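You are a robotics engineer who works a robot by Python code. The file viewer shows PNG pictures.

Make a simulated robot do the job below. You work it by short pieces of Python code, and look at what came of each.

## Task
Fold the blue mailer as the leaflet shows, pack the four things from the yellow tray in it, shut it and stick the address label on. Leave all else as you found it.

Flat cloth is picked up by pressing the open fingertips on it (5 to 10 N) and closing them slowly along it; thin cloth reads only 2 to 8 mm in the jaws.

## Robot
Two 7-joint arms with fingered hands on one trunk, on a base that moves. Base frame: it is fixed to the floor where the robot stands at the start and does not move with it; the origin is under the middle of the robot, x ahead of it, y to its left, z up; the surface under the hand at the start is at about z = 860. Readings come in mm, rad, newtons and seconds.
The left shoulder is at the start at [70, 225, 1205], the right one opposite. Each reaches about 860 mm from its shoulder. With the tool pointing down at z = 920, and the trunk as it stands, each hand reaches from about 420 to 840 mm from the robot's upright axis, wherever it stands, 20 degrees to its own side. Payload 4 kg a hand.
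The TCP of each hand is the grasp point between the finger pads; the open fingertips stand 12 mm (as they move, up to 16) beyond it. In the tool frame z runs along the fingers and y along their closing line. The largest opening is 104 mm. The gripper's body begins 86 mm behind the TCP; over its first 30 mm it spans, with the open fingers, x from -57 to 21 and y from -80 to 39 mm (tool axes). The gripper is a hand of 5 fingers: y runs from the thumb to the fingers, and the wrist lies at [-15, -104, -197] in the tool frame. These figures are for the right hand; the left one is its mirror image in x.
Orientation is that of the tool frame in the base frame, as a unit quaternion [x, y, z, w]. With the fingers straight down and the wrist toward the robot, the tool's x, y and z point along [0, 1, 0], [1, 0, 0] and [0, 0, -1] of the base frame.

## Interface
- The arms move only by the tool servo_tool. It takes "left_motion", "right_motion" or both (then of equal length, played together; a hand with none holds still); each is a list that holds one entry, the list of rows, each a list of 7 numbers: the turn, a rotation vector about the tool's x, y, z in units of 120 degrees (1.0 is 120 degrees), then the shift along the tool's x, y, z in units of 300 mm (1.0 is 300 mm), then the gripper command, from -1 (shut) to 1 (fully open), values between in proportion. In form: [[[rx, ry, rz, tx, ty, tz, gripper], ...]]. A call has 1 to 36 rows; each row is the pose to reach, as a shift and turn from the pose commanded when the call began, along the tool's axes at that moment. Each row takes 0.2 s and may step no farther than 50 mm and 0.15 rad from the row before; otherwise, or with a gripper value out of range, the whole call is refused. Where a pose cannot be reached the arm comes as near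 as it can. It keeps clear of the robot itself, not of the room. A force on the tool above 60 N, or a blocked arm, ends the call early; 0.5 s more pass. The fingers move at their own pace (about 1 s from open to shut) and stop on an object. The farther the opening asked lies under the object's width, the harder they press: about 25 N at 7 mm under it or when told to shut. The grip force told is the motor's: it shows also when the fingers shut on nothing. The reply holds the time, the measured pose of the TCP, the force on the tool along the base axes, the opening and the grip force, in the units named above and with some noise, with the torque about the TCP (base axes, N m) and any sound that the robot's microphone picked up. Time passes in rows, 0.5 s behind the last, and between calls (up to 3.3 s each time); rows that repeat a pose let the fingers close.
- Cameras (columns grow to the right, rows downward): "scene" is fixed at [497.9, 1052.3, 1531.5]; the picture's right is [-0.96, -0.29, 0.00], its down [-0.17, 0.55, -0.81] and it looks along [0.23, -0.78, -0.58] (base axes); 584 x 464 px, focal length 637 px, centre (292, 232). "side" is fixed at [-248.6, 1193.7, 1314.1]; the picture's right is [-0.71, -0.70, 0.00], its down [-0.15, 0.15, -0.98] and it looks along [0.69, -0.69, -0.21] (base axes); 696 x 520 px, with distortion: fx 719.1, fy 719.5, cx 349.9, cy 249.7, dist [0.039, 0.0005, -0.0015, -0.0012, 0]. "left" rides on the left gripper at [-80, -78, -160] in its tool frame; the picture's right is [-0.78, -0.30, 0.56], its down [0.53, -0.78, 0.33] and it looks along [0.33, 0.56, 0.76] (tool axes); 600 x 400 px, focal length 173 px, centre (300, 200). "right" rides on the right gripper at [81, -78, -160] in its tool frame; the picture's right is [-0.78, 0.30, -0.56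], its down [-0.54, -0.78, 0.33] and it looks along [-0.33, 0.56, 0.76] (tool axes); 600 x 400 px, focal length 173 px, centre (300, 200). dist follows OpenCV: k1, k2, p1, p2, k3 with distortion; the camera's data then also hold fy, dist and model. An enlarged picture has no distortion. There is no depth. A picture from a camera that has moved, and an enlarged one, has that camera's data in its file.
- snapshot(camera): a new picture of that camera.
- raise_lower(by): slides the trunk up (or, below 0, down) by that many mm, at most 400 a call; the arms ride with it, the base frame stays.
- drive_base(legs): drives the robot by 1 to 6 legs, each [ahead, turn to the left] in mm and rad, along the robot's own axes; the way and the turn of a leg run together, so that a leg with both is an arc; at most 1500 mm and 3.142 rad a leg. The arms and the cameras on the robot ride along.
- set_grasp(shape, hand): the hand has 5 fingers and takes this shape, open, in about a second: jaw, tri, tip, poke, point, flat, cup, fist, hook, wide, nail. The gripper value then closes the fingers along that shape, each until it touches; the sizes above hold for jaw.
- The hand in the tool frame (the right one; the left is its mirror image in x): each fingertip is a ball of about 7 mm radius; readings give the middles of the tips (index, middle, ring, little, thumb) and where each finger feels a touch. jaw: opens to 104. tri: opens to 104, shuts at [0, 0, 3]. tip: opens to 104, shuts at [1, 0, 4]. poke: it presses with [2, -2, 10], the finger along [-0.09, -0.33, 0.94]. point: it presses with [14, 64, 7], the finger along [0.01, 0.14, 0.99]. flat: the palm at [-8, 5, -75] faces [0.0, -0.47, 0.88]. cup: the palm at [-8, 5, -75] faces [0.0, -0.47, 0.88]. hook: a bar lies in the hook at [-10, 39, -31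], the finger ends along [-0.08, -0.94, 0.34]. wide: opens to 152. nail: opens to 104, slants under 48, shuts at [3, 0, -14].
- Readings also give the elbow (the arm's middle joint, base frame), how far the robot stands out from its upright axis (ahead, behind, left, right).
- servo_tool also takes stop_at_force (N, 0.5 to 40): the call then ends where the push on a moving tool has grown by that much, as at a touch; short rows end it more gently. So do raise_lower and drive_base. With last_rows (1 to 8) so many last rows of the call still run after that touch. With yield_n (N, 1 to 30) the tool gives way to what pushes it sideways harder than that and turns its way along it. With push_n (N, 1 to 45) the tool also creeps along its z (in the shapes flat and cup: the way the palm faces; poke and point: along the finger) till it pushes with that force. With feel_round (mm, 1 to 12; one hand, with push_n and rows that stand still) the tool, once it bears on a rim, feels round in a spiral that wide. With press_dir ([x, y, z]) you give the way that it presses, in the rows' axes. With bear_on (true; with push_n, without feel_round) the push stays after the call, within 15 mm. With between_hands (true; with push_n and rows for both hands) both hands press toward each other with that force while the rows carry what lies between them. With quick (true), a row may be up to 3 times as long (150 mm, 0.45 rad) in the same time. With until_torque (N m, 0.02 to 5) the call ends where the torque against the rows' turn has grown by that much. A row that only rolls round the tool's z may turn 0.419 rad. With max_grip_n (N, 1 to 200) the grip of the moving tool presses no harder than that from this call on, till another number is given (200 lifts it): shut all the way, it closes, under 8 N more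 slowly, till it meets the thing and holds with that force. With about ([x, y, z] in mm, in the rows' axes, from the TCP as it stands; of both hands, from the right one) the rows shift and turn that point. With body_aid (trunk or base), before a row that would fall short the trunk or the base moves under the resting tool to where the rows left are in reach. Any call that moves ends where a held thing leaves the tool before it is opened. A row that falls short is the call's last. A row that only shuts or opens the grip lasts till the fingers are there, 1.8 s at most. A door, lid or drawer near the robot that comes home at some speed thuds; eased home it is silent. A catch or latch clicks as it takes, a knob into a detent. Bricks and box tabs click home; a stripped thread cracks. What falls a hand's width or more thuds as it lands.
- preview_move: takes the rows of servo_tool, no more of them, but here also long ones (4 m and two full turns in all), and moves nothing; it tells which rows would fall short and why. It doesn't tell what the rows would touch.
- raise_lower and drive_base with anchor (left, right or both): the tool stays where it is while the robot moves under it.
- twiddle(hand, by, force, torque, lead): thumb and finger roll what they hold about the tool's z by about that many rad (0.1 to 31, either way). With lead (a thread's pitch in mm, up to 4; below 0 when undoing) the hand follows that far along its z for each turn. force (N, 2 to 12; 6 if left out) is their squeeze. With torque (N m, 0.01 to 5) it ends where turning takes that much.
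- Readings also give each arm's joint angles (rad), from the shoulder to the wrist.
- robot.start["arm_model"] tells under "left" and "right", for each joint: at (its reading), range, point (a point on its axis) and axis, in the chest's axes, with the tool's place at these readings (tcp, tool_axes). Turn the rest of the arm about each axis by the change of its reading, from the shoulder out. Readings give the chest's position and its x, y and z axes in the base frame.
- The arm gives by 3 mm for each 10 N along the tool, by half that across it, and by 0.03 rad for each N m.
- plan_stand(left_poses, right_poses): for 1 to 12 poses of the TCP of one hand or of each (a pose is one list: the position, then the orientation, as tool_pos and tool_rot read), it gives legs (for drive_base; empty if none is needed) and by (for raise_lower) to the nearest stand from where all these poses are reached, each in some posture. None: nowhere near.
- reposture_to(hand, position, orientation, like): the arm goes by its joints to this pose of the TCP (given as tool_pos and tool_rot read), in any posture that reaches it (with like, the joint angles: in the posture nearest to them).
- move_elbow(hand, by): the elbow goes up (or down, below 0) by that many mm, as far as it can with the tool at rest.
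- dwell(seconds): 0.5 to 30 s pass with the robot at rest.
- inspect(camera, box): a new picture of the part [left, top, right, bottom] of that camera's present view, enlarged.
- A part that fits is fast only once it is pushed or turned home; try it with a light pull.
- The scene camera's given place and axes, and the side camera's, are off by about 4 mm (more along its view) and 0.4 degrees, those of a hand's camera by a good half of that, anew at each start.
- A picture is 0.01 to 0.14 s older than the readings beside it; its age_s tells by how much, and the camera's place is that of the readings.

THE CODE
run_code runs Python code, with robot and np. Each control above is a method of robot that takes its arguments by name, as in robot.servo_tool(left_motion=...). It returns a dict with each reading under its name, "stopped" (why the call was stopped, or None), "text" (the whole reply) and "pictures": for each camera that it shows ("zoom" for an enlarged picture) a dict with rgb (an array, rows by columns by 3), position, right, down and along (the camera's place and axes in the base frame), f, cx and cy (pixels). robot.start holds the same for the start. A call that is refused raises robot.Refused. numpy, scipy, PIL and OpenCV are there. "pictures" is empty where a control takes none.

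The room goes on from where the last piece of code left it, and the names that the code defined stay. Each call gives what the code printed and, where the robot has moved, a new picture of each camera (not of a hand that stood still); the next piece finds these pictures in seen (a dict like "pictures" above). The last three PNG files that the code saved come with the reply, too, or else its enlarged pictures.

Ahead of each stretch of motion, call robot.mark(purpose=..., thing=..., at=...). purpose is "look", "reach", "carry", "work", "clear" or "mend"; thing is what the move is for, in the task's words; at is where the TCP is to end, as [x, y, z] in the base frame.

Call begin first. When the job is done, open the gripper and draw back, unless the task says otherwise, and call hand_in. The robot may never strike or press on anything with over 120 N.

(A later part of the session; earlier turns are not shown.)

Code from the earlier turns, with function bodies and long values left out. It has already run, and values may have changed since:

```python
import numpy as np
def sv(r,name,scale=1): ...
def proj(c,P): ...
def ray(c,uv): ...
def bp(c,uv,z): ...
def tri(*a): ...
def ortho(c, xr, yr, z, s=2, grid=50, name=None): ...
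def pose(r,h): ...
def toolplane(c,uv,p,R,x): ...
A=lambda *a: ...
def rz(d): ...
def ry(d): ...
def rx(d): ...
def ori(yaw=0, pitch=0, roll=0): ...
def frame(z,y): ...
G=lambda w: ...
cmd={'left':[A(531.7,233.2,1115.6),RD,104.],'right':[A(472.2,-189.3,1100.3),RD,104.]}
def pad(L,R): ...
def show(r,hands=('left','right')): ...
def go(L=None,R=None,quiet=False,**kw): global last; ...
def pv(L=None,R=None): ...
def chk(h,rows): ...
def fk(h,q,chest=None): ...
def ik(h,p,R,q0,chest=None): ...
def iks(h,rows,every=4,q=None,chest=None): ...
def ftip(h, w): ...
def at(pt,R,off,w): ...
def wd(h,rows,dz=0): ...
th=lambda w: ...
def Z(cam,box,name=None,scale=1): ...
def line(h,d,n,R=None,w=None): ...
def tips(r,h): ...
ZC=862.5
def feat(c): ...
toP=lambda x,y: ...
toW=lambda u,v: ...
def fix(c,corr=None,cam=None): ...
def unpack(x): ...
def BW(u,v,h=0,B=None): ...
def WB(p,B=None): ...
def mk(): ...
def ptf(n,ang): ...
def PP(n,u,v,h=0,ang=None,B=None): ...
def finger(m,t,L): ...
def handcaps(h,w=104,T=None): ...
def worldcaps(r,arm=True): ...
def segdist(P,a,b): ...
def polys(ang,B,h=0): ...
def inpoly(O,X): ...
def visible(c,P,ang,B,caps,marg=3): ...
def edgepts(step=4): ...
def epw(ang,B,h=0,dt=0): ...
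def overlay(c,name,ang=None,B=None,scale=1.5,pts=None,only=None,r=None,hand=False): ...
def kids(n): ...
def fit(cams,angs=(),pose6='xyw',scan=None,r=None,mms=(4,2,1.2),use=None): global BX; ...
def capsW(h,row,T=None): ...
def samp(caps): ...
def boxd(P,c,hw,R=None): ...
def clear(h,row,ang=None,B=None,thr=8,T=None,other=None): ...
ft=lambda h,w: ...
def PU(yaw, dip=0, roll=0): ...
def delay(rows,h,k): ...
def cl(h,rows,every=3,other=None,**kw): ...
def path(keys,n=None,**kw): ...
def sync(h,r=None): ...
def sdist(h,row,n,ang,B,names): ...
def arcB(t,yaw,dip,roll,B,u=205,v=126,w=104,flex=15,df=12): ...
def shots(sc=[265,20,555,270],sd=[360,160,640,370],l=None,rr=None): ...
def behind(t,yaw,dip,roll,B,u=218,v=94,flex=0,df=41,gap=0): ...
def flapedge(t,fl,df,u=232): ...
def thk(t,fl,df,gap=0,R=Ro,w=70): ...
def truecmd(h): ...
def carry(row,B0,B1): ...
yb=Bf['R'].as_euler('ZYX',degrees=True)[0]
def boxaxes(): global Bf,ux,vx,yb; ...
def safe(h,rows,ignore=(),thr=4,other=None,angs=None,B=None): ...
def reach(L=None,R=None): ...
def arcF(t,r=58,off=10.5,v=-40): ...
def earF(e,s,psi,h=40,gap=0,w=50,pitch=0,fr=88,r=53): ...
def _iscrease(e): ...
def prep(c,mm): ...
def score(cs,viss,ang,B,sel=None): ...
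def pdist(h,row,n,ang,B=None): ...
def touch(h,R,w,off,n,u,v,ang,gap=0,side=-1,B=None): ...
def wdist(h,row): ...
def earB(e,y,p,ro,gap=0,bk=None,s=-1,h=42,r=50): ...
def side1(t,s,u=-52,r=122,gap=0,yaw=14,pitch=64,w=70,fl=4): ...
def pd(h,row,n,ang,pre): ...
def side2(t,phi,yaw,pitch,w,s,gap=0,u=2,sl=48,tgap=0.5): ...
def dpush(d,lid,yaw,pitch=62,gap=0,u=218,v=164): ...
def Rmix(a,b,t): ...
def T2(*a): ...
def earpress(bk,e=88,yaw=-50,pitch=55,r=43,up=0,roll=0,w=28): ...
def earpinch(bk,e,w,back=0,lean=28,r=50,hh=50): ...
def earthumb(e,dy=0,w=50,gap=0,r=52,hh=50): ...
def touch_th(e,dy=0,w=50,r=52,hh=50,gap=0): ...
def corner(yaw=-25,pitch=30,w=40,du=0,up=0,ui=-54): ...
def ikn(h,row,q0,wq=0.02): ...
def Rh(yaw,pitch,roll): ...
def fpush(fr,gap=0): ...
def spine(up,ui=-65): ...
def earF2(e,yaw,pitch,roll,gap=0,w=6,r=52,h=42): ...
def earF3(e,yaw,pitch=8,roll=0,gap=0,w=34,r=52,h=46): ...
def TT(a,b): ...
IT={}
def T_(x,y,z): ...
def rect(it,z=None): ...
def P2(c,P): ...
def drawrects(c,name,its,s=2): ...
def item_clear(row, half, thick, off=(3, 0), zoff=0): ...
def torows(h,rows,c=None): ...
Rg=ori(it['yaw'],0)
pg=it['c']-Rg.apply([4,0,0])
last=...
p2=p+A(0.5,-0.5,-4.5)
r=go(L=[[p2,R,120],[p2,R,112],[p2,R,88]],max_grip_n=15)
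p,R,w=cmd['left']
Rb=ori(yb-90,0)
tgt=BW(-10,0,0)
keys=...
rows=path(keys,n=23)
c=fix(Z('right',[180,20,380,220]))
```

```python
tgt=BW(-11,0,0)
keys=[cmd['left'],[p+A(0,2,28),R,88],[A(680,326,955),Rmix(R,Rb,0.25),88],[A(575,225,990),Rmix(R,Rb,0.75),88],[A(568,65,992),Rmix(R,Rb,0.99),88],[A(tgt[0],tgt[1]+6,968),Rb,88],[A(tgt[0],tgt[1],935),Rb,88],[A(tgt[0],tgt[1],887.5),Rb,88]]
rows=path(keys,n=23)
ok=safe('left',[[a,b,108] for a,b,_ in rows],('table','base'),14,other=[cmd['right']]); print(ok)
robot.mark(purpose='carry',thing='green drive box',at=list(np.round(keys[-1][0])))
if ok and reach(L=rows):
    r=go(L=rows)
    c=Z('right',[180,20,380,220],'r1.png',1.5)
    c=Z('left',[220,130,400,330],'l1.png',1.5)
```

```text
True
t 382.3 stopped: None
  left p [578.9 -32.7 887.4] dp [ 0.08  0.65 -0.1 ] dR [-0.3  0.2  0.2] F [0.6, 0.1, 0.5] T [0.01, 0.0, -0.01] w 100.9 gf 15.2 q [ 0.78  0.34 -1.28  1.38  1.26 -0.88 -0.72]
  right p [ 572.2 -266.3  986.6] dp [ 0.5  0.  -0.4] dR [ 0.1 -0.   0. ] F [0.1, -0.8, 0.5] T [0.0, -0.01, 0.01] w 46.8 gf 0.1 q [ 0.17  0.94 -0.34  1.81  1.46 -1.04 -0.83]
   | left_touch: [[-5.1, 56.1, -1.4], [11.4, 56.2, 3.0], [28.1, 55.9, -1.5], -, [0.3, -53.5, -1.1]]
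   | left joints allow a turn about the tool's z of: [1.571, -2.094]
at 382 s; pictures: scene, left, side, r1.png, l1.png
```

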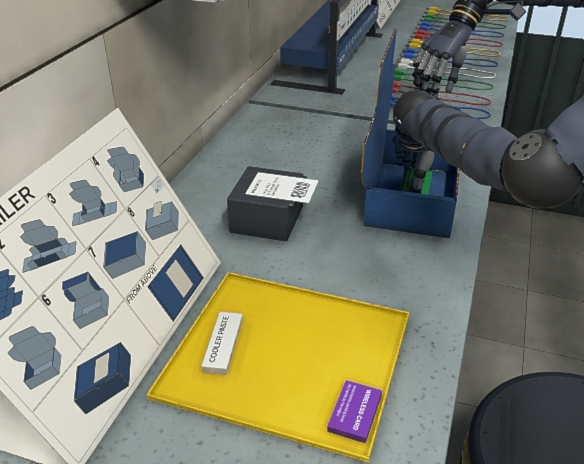

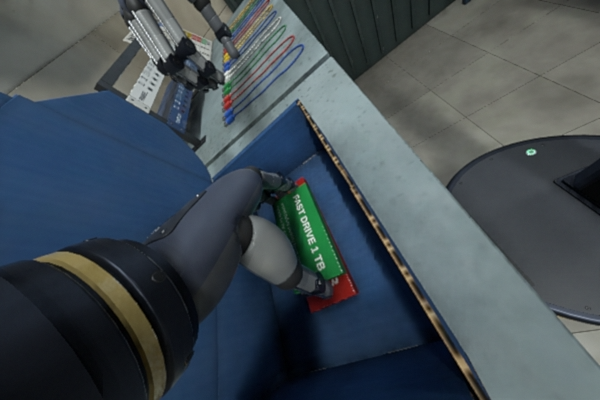

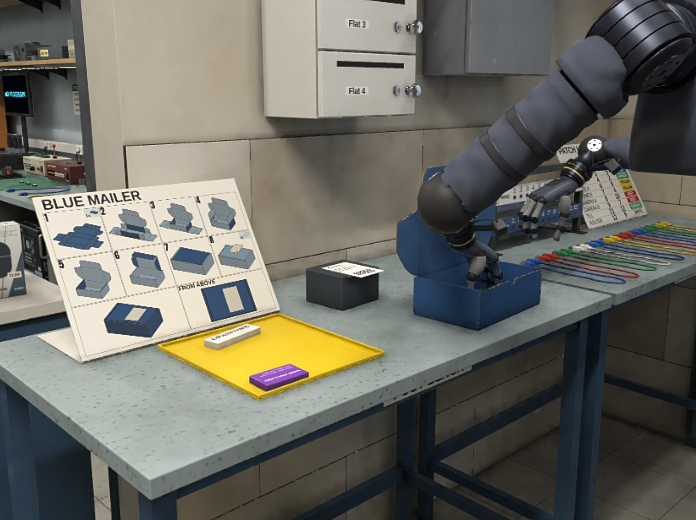

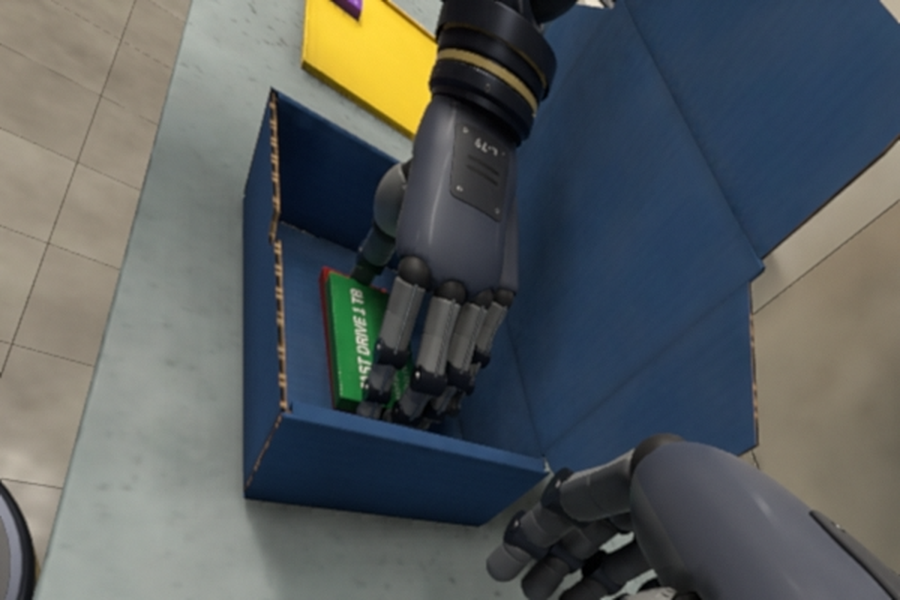

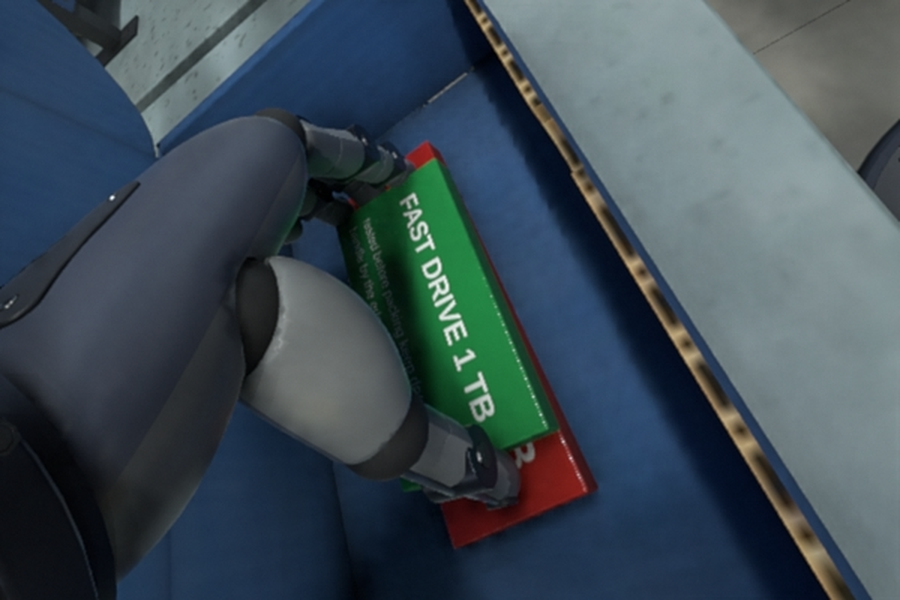

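```python
p,R,w=cmd['left']
pd_=p+A(0,0,-2)
r=go(L=[[pd_,R,88],[pd_,R,110],[pd_,R,119],[pd_,R,119]])
it=IT['purple']; Rg=ori(it['yaw']-90,0)
c0=it['c']-Rg.apply([4,0,0]); 
def PG(dy,z,w): 
    q=c0+Rg.apply([0,dy,0]); q[2]=z; return [q,Rg,w]
keys=[cmd['left'],[pd_+A(-1,0,30),R,118],[pd_+A(-5,6,82),R,116],[A(570,90,990),R,110],[A(570,330,975),Rg,100],PG(15,925,95),PG(5.5,895,95)]
rows=path(keys,n=21)
ok=safe('left',rows,('base','table'),8,other=[cmd['right']]); print(ok)
fin=[PG(5.5,887,95),PG(6,881,95),PG(8,877,92),PG(10,874,88)]
print(reach(L=rows+fin), wdist('left',fin[-1]))
```

```text
t 383.9 stopped: None
  left p [579.1 -32.9 886.4] dp [0.28 0.45 0.9 ] dR [-0.3  0.2  0.2] F [0.1, -0.5, -0.4] T [-0.01, 0.0, 0.01] w 119.4 gf 0.1 q [ 0.78  0.34 -1.28  1.38  1.26 -0.88 -0.72]
  right p [ 572.1 -266.4  986.7] dp [ 0.4 -0.1 -0.3] dR [ 0.1 -0.   0. ] F [-0.6, 0.1, 0.5] T [0.0, 0.04, -0.01] w 46.8 gf 0.1 q [ 0.17  0.94 -0.34  1.81  1.46 -1.04 -0.83]
   | left_mean force: [-0.25, 0.43, -0.23]
   | right_mean force: [-0.02, -0.04, -0.02]
   | left joints allow a turn about the tool's z of: [1.571, -2.094]
True
True 638.8308355940811
at 384 s; pictures: scene, left, side
```

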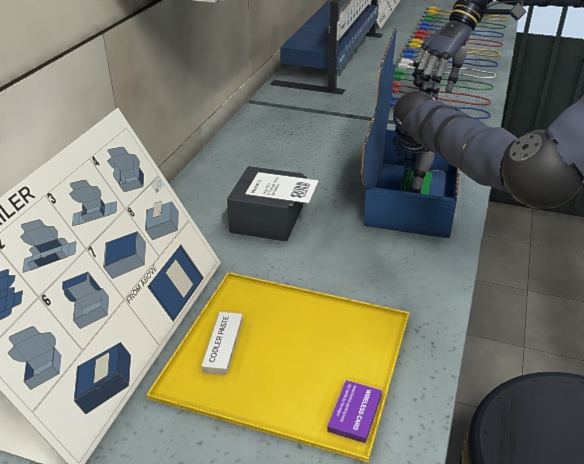

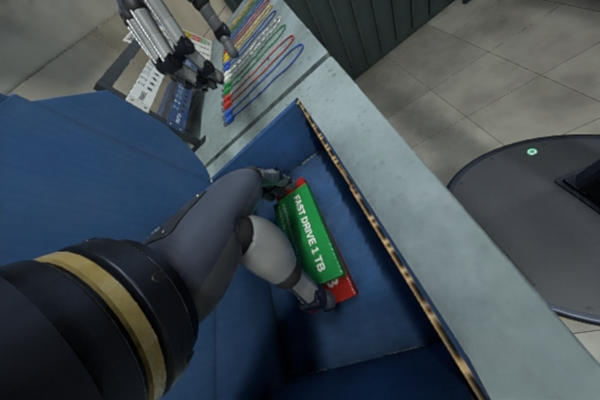

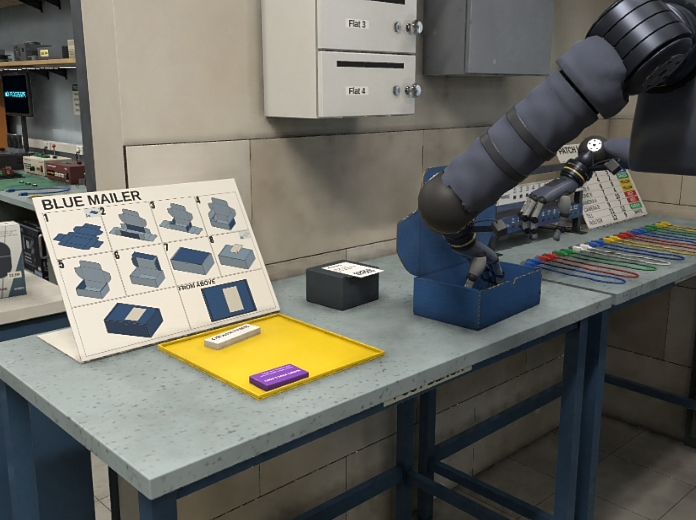

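```python
robot.mark(purpose='reach',thing='purple card box',at=list(np.round(fin[-1][0])))
r=go(L=rows)
print(r['left_fingertips']); print(tips(last,'left'))
c=Z('left',[220,130,400,350],'l1.png',1.5)
cS=fix(Z('scene',[300,350,420,464],'s1.png',1.5))
c=Z('side',[220,330,340,420],'s2.png',1.2)
```

```text
t 388.6 stopped: None
  left p [575.6 509.8 895. ] dp [-0.46 -0.18  0.  ] dR [-0.1 -0.1  0.2] F [-0.6, 0.6, 0.3] T [-0.04, -0.02, -0.01] w 94.5 gf 0.0 q [ 0.81  0.87 -0.98  0.49  1.91 -1.53 -2.24]
  right p [ 571.8 -266.2  986.8] dp [ 0.1  0.1 -0.2] dR [0. 0. 0.] F [0.0, -0.7, 0.2] T [0.0, 0.01, 0.01] w 46.8 gf 0.2 q [ 0.17  0.94 -0.34  1.81  1.46 -1.04 -0.82]
   | left joints allow a turn about the tool's z of: [0.175, -1.222]
[[-5.8, 50.1, 4.9], [11.5, 55.1, 4.1], [27.1, 55.4, 1.0], [41.7, 54.4, -16.4], [-0.2, -54.3, 2.9]]
[[566.82 460.13 890.19]
 [583.78 454.1  891.03]
 [599.33 452.87 894.16]
 [613.93 453.03 911.59]
 [578.66 564.01 891.99]]
at 389 s; pictures: scene, left, side, l1.png, s1.png, s2.png
```

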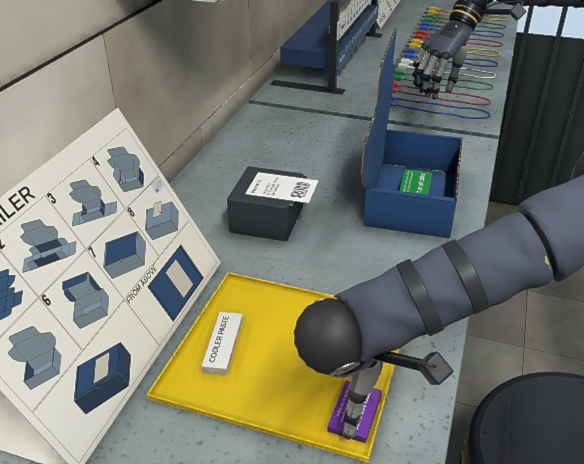

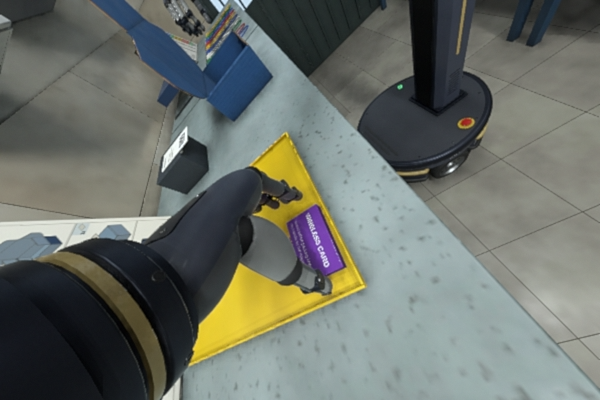

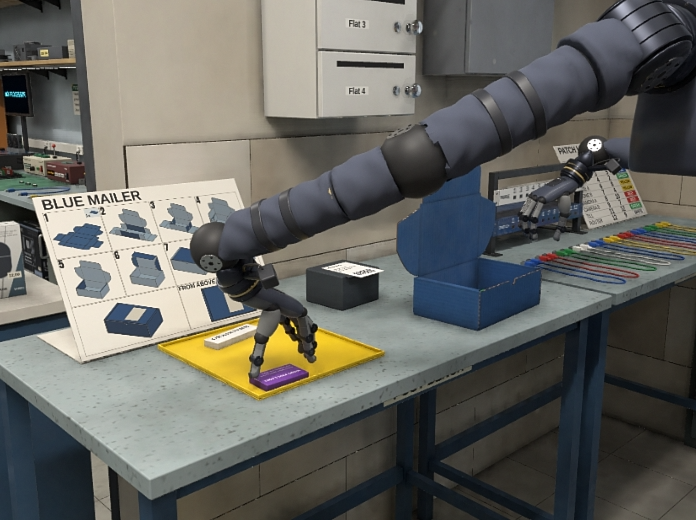

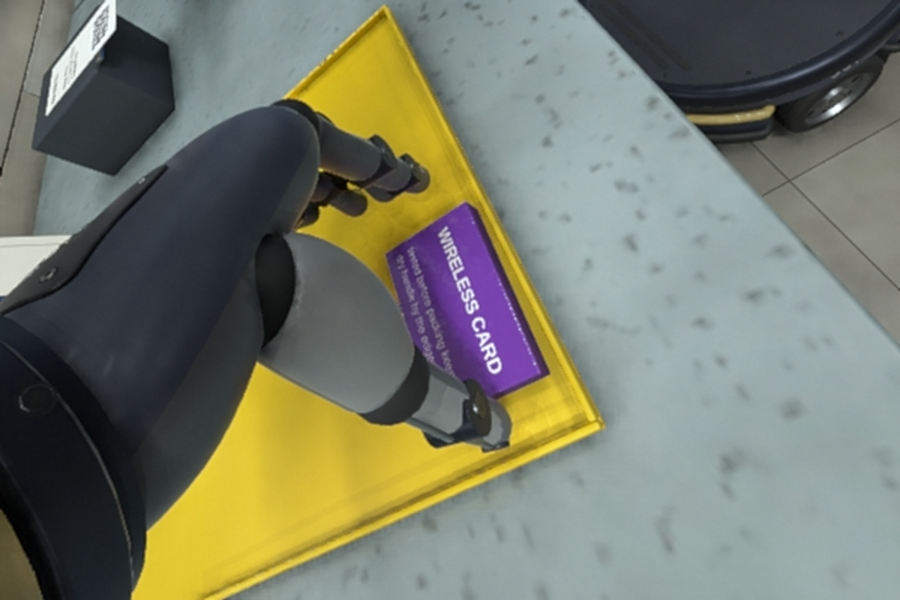

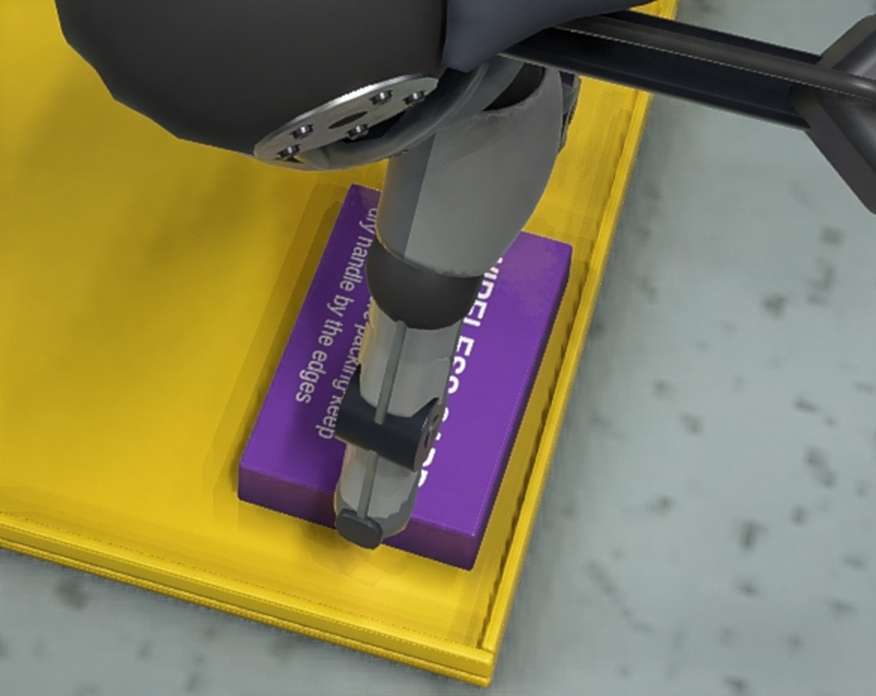

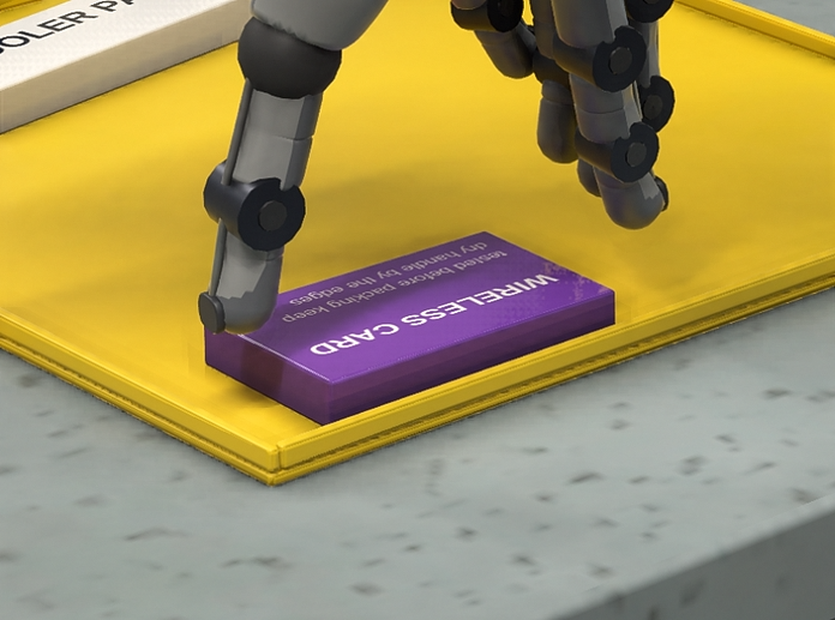

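```python
fin=[PG(5.2,887,95),PG(5.5,881,95),PG(7.5,877,92),PG(9,874.2,88),PG(9,874.2,82),PG(9,874.2,60)]
r=go(L=fin,max_grip_n=15)
print(r['left_fingertips']); print(tips(last,'left'))
c=Z('side',[220,330,340,420],'s2.png',1.2)
```

```text
t 390.7 stopped: None
  left p [574.5 505.9 874.1] dp [-1.34 -0.59 -0.1 ] dR [-0.  -0.1  0. ] F [-1.4, -0.5, 5.3] T [0.02, 0.03, -0.03] w 78.0 gf 15.4 q [ 0.84  0.78 -0.98  0.32  1.88 -1.54 -2.33]
  right p [ 571.7 -266.7  986.7] dp [ 0.  -0.4 -0.3] dR [ 0.1 -0.1 -0. ] F [-0.8, 0.0, 0.1] T [-0.02, 0.02, 0.04] w 46.8 gf 0.0 q [ 0.17  0.94 -0.34  1.81  1.46 -1.04 -0.82]
   | left_mean force: [0.02, 0.05, 3.99]
   | left_touch: [[-5.9, 43.1, 3.5], [10.7, 42.7, 5.6], [27.8, 40.1, 0.2], -, [-1.1, -40.2, 5.1]]
   | right_mean force: [0.18, -0.16, -0.02]
   | left joints allow a turn about the tool's z of: [0.0, -1.222]
[[-5.6, 47.0, 4.8], [11.2, 46.1, 3.3], [28.6, 45.5, 0.4], [42.2, 44.1, -12.8], [-1.8, -43.0, 3.7]]
[[566.01 459.34 869.29]
 [582.83 459.19 870.82]
 [600.23 458.72 873.75]
 [613.86 459.27 886.98]
 [575.37 548.93 870.4 ]]
at 391 s; pictures: scene, left, side, s2.png
```

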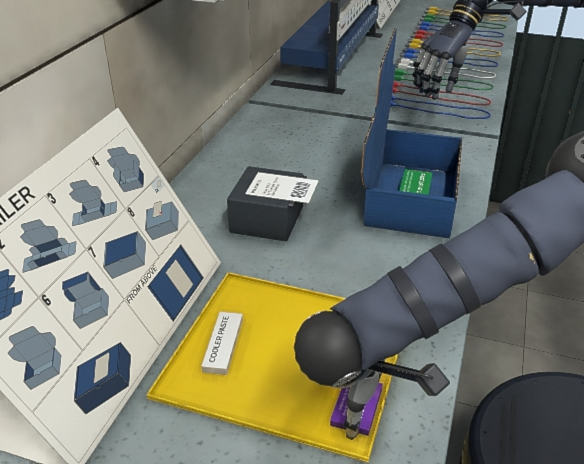

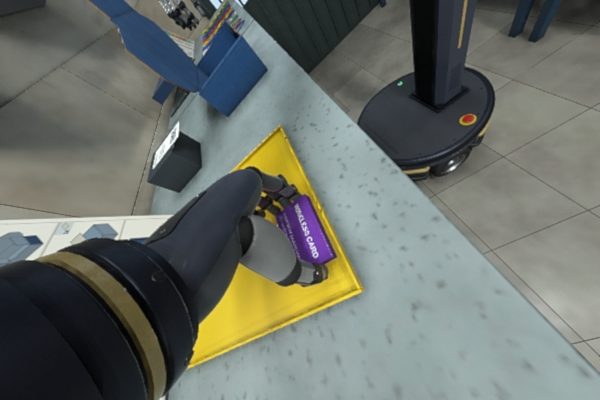

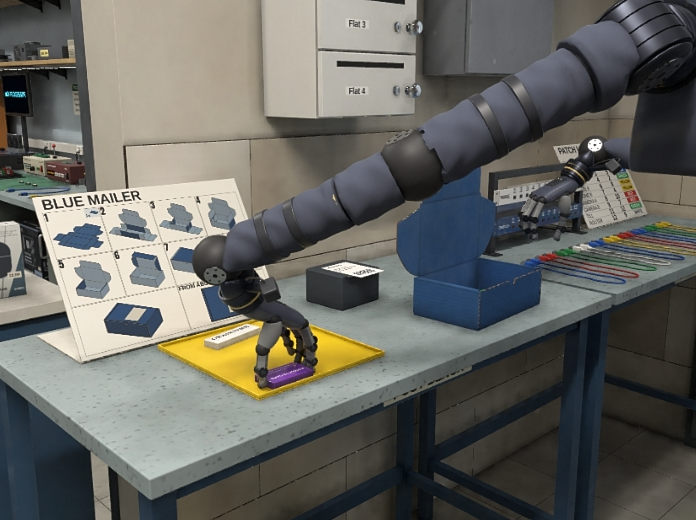

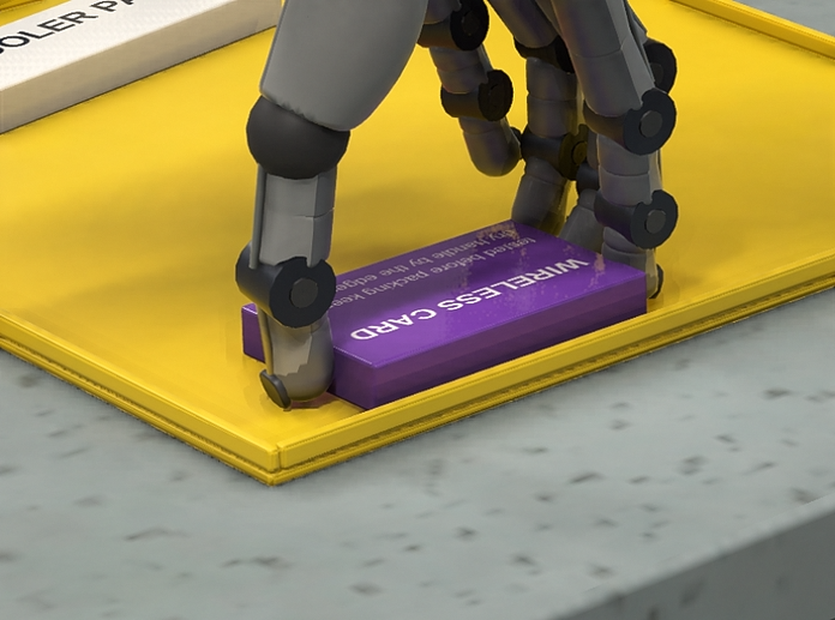

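```python
p,R,w=cmd['left']
Rb=ori(yb-90,0); tgt=BW(-11,0,0)
keys=[cmd['left'],[p+A(1,-3,28),R,60],[A(574,420,955),R,60],[A(568,230,988),Rmix(R,Rb,0.6),60],[A(569,65,990),Rb,60],[A(tgt[0],tgt[1]+6,968),Rb,60],[A(tgt[0],tgt[1],938),Rb,60],[A(tgt[0],tgt[1],902.5),Rb,60]]
rows=path(keys,n=21)
ok=safe('left',[[a,b,80] for a,b,_ in rows],('table','base'),14,other=[cmd['right']]); print(ok)
robot.mark(purpose='carry',thing='purple card box',at=list(np.round(keys[-1][0])))
if ok and reach(L=rows):
    r=go(L=rows)
    c=Z('right',[180,20,380,220],'r1.png',1.5)
    c=Z('left',[220,130,400,330],'l1.png',1.5)
```

```text
True
t 395.2 stopped: None
  left p [577.4 -34.1 901.9] dp [-1.42 -0.75 -0.6 ] dR [-0.1 -0.1  0.2] F [0.1, 0.1, -1.0] T [0.01, -0.02, 0.02] w 77.9 gf 15.0 q [ 0.79  0.36 -1.28  1.44  1.24 -0.91 -0.67]
  right p [ 572.2 -266.5  986.6] dp [ 0.5 -0.2 -0.4] dR [ 0.1 -0.   0. ] F [1.0, 1.1, -0.4] T [-0.02, -0.02, -0.01] w 46.8 gf 0.0 q [ 0.17  0.94 -0.34  1.81  1.46 -1.04 -0.82]
   | left_touch: [[-5.9, 41.3, 3.4], [10.9, 41.3, 4.2], [26.3, 41.7, -0.9], -, [0.4, -37.9, 4.1]]
   | left joints allow a turn about the tool's z of: [1.92, -2.094]
at 395 s; pictures: scene, left, side, r1.png, l1.png
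```

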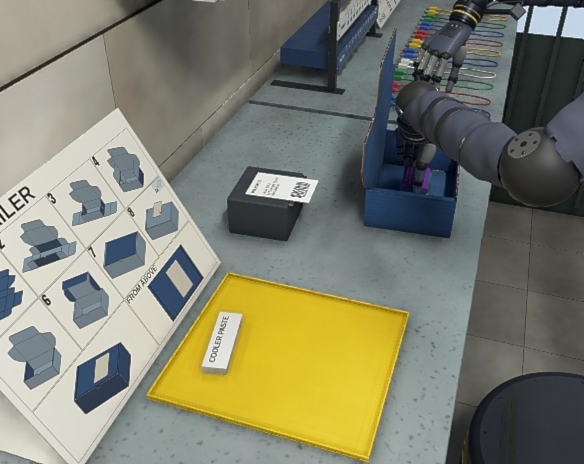

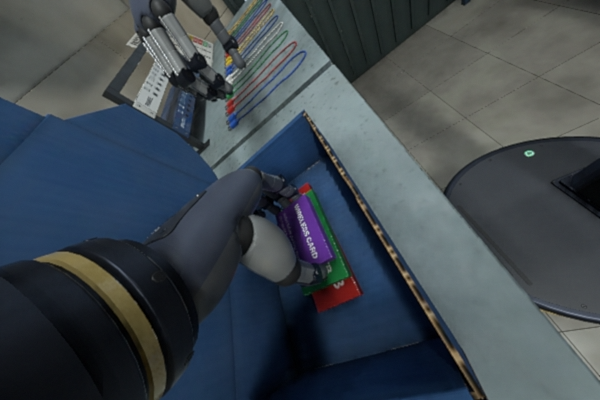

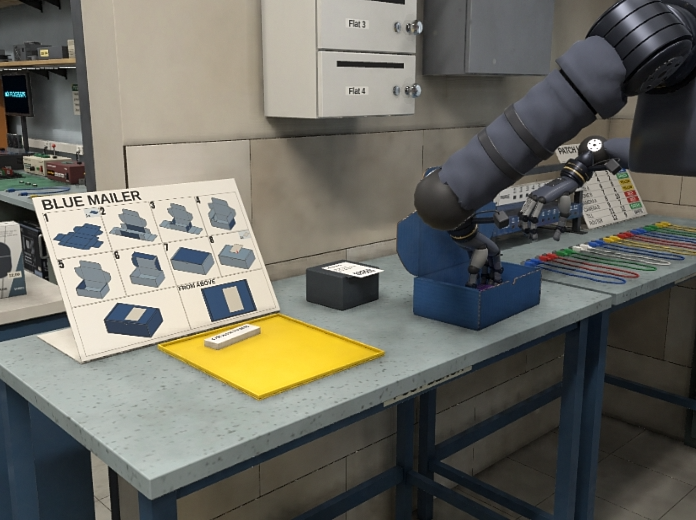

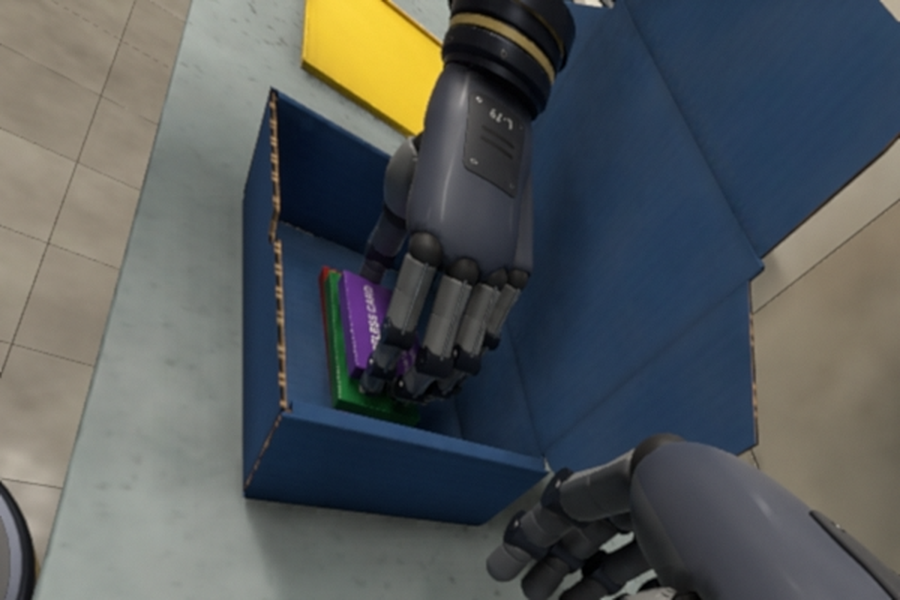

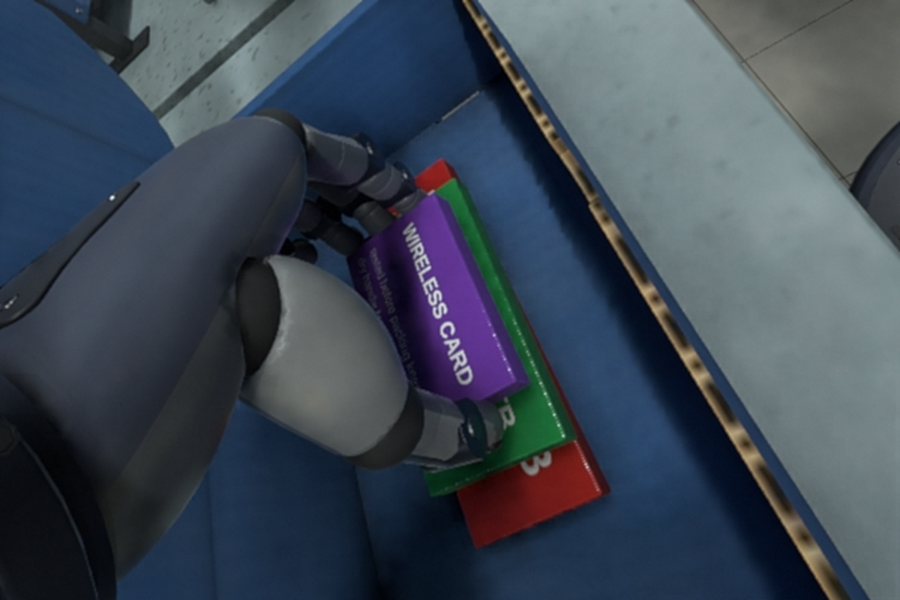

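```python
p,R,w=cmd['left']
pd_=p+A(0,0,-1.5)
r=go(L=[[pd_,R,60],[pd_,R,82],[pd_,R,91],[pd_,R,91]])
it=IT['white']; Rg=ori(it['yaw'],0)
pg=it['c']-Rg.apply([3,0,0]); pg[2]=874.8
keys=[cmd['left'],[pd_+A(-1,0,28),R,90],[pd_+A(-5,8,72),R,88],[A(570,90,988),Rmix(R,Rg,0.05),80],[A(590,260,985),Rmix(R,Rg,0.4),66],[A(720,415,955),Rmix(R,Rg,0.92),58],[pg+A(-3,-1,40),Rg,56],[pg,Rg,56]]
rows=path(keys,n=25)
ok=safe('left',rows,('base','table'),10,other=[cmd['right']]); print(ok)
robot.mark(purpose='reach',thing='white paste box',at=list(np.round(pg)))
if ok and reach(L=rows):
    r=go(L=rows)
    print(r['left_fingertips']); print(tips(last,'left'))
    c=Z('right',[180,20,380,220],'r1.png',1.5)
    c=Z('side',[170,280,300,378],'s2.png',1.2)
```

```text
t 396.7 stopped: None
  left p [578.  -34.5 899.5] dp [-0.82 -1.15 -1.5 ] dR [-0.1 -0.2  0.2] F [0.0, 0.4, -0.7] T [0.0, 0.0, -0.01] w 92.3 gf 0.0 q [ 0.79  0.36 -1.28  1.43  1.24 -0.9  -0.67]
  right p [ 572.2 -266.5  986.6] dp [ 0.5 -0.2 -0.4] dR [ 0.1 -0.   0. ] F [-0.4, 0.3, -0.7] T [0.0, -0.02, 0.0] w 46.8 gf 0.1 q [ 0.17  0.94 -0.34  1.81  1.46 -1.04 -0.82]
   | left_mean force: [0.03, 0.21, -0.46]
   | right_mean force: [-0.13, -0.03, -0.02]
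   | left joints allow a turn about the tool's z of: [1.745, -2.094]
True
t 402.4 stopped: None
  left p [785.8 447.9 873.8] dp [-1.55 -0.96 -1.  ] dR [0. 0. 0.] F [-0.6, -1.0, 1.2] T [0.0, 0.01, 0.04] w 56.4 gf 0.0 q [ 0.84  0.63 -0.93  0.65  1.01 -0.57  0.13]
  right p [ 571.8 -266.5  986.8] dp [ 0.1 -0.2 -0.2] dR [ 0.1 -0.1 -0. ] F [0.3, -0.2, -0.1] T [0.01, 0.04, 0.03] w 46.8 gf 0.1 q [ 0.17  0.94 -0.34  1.81  1.47 -1.05 -0.82]
   | left_touch: [[-9.6, 36.7, 12.3], [6.7, 33.8, 11.6], -, -, [-4.3, -39.4, 12.5]]
   | left joints allow a turn about the tool's z of: [0.0, 0.0]
[[-6.2, 34.8, 3.9], [10.8, 34.8, 4.0], [27.8, 35.9, -0.6], [41.9, 36.9, -12.4], [-0.2, -35.4, 2.3]]
[[821.14 447.17 869.9 ]
 [818.5  463.97 869.8 ]
 [816.95 480.93 874.4 ]
 [815.76 495.02 886.2 ]
 [750.86 442.21 871.5 ]]
at 402 s; pictures: scene, left, side, r1.png, s2.png
```

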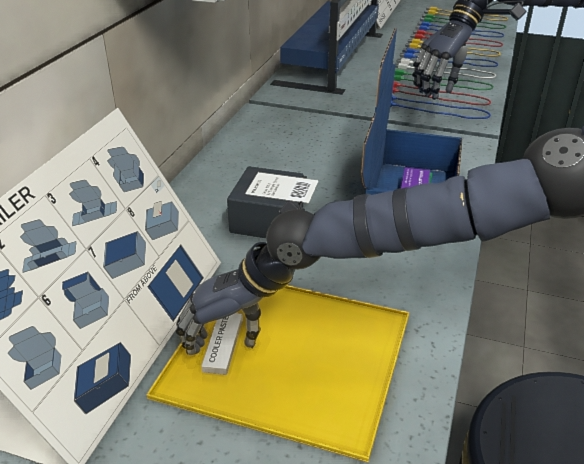

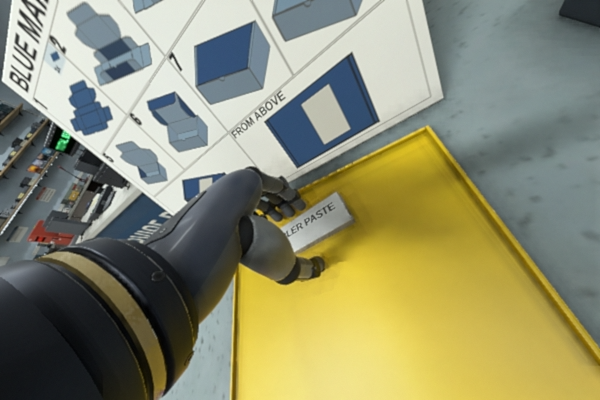

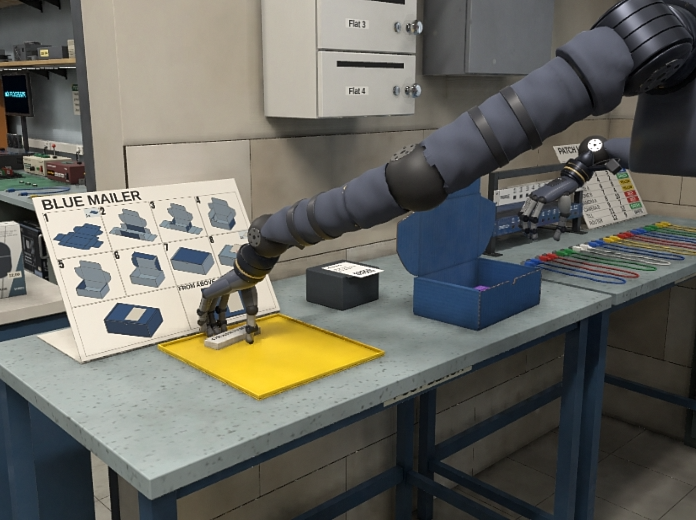

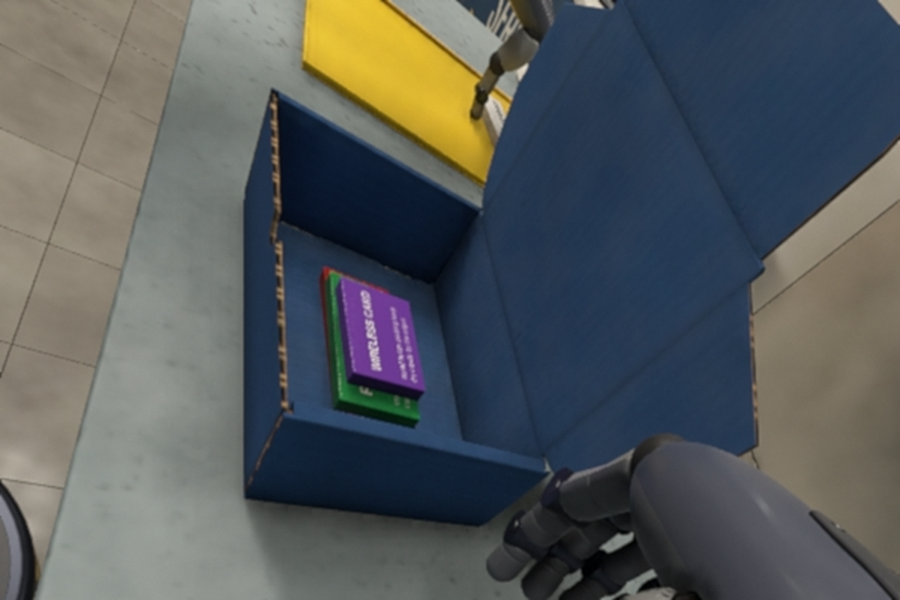

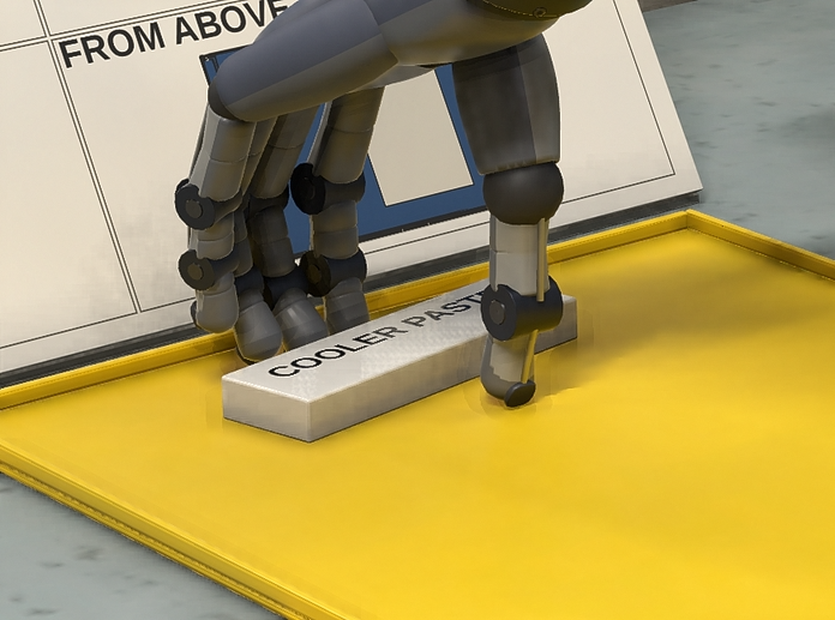

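```python
LF=fix(Z('left',[225,40,420,180],'lf.png',2))
LF2=fix(Z('left',[130,0,370,160],'lf2.png',2))
p,R,w=cmd['left']; p2=p+A(0.5,0,1.0)
r=go(L=[[p2,R,44],[p2,R,16]],max_grip_n=15)
print(r['left_fingertips'])
c=fix(Z('right',[180,20,380,220]))
print([np.round(WB(bp(c,(uv[0]/1.5,uv[1]/1.5),902))) for uv in [(341,278),(410,303),(425,390),(349,373)]])
```

```text
t 403.3 stopped: None
  left p [786.7 448.7 876.7] dp [-1.15 -0.16  0.9 ] dR [0.1 0.1 0. ] F [0.5, 0.5, 3.5] T [-0.02, 0.07, -0.04] w 25.9 gf 12.9 q [ 0.84  0.62 -0.93  0.64  1.01 -0.57  0.12]
  right p [ 571.7 -266.7  986.8] dp [ 0.  -0.4 -0.2] dR [ 0.1 -0.1 -0. ] F [-0.4, 0.0, -0.4] T [0.0, 0.0, -0.02] w 46.8 gf 0.0 q [ 0.17  0.94 -0.34  1.81  1.47 -1.05 -0.82]
   | left_touch: [[-5.9, 15.6, 5.9], [10.8, 14.1, 3.9], [28.5, 14.2, 1.5], -, [-1.0, -24.2, 6.5]]
   | left joints allow a turn about the tool's z of: [0.0, 0.0]
[[-6.5, 20.9, 3.9], [11.3, 21.3, 3.8], [28.3, 18.9, 0.8], [42.0, 19.2, -11.5], [0.4, -25.5, 3.9]]
[array([-33.,  31.,  40.]), array([18., 33., 40.]), array([ 18., -44.,  40.]), array([-33., -48.,  40.])]
at 403 s; pictures: scene, left, side, lf.png, lf2.png
```

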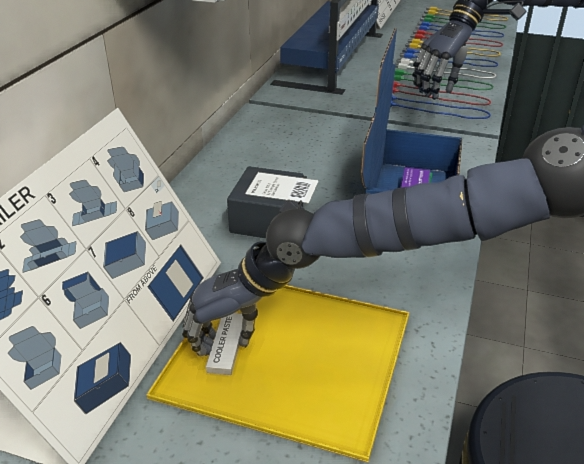

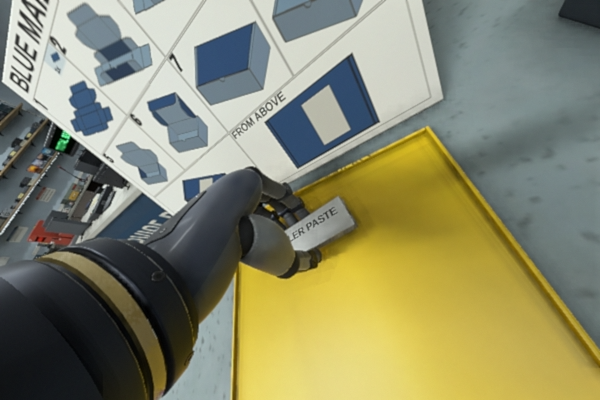

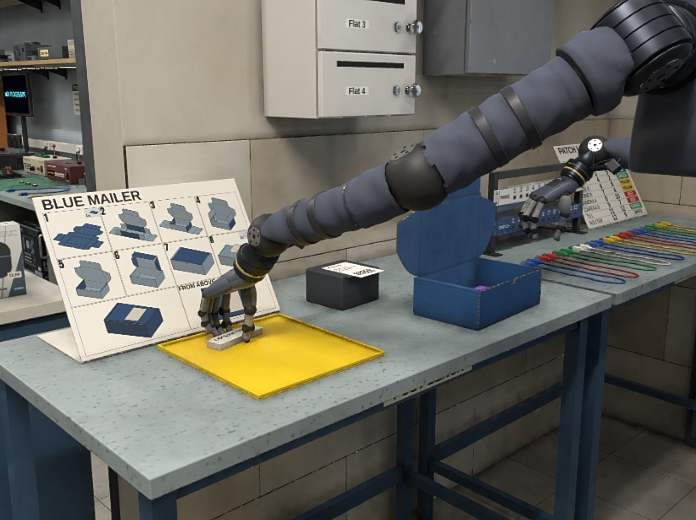

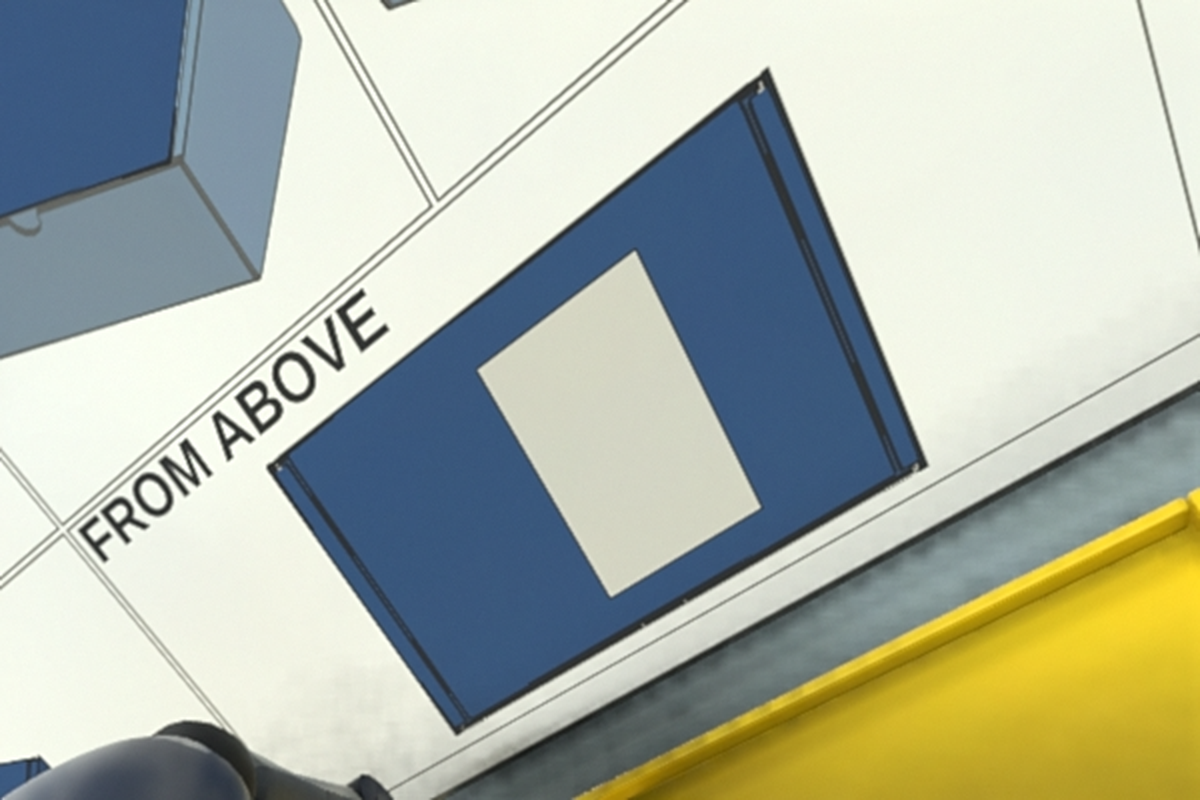

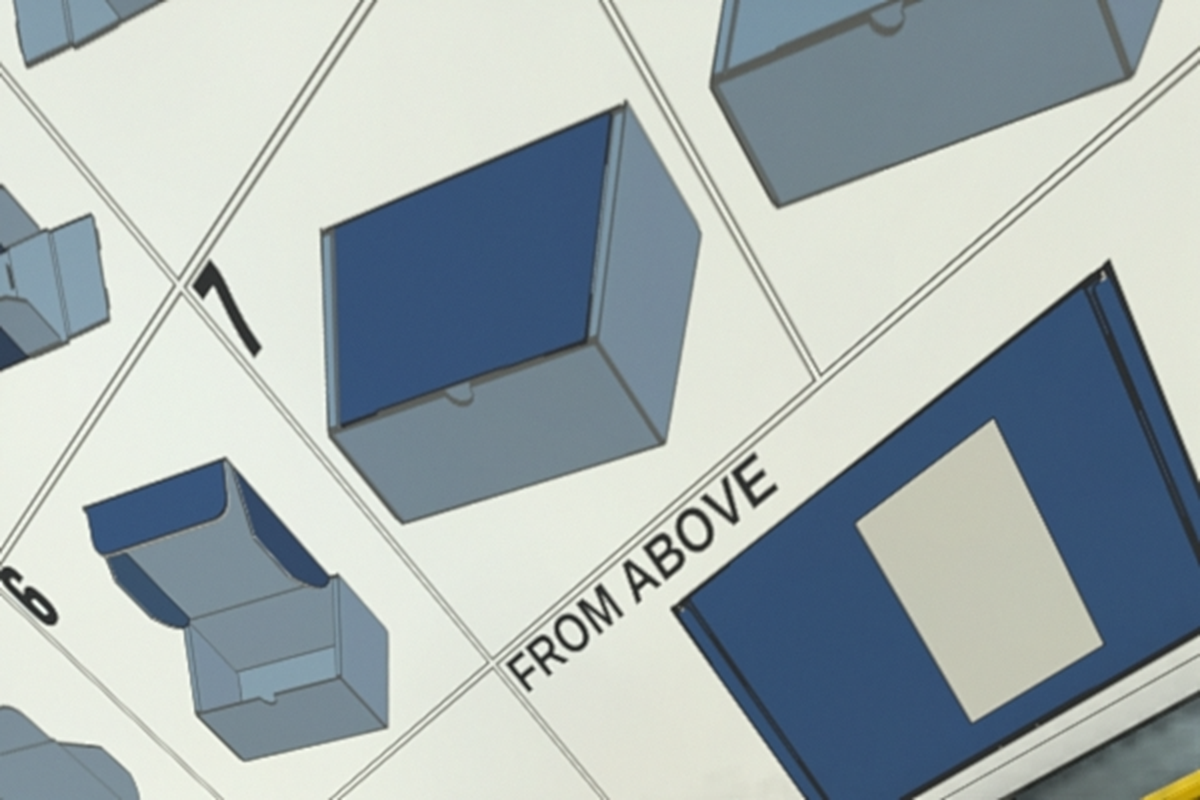

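```python
c=Z('side',[190,295,280,363],'s2.png',1.3)
c=Z('scene',[165,300,275,388],'s1.png',1.5)
c=Z('left',[240,160,380,300],'l1.png',1.5)
```

```text
at 403 s; pictures: s2.png, s1.png, l1.png
```

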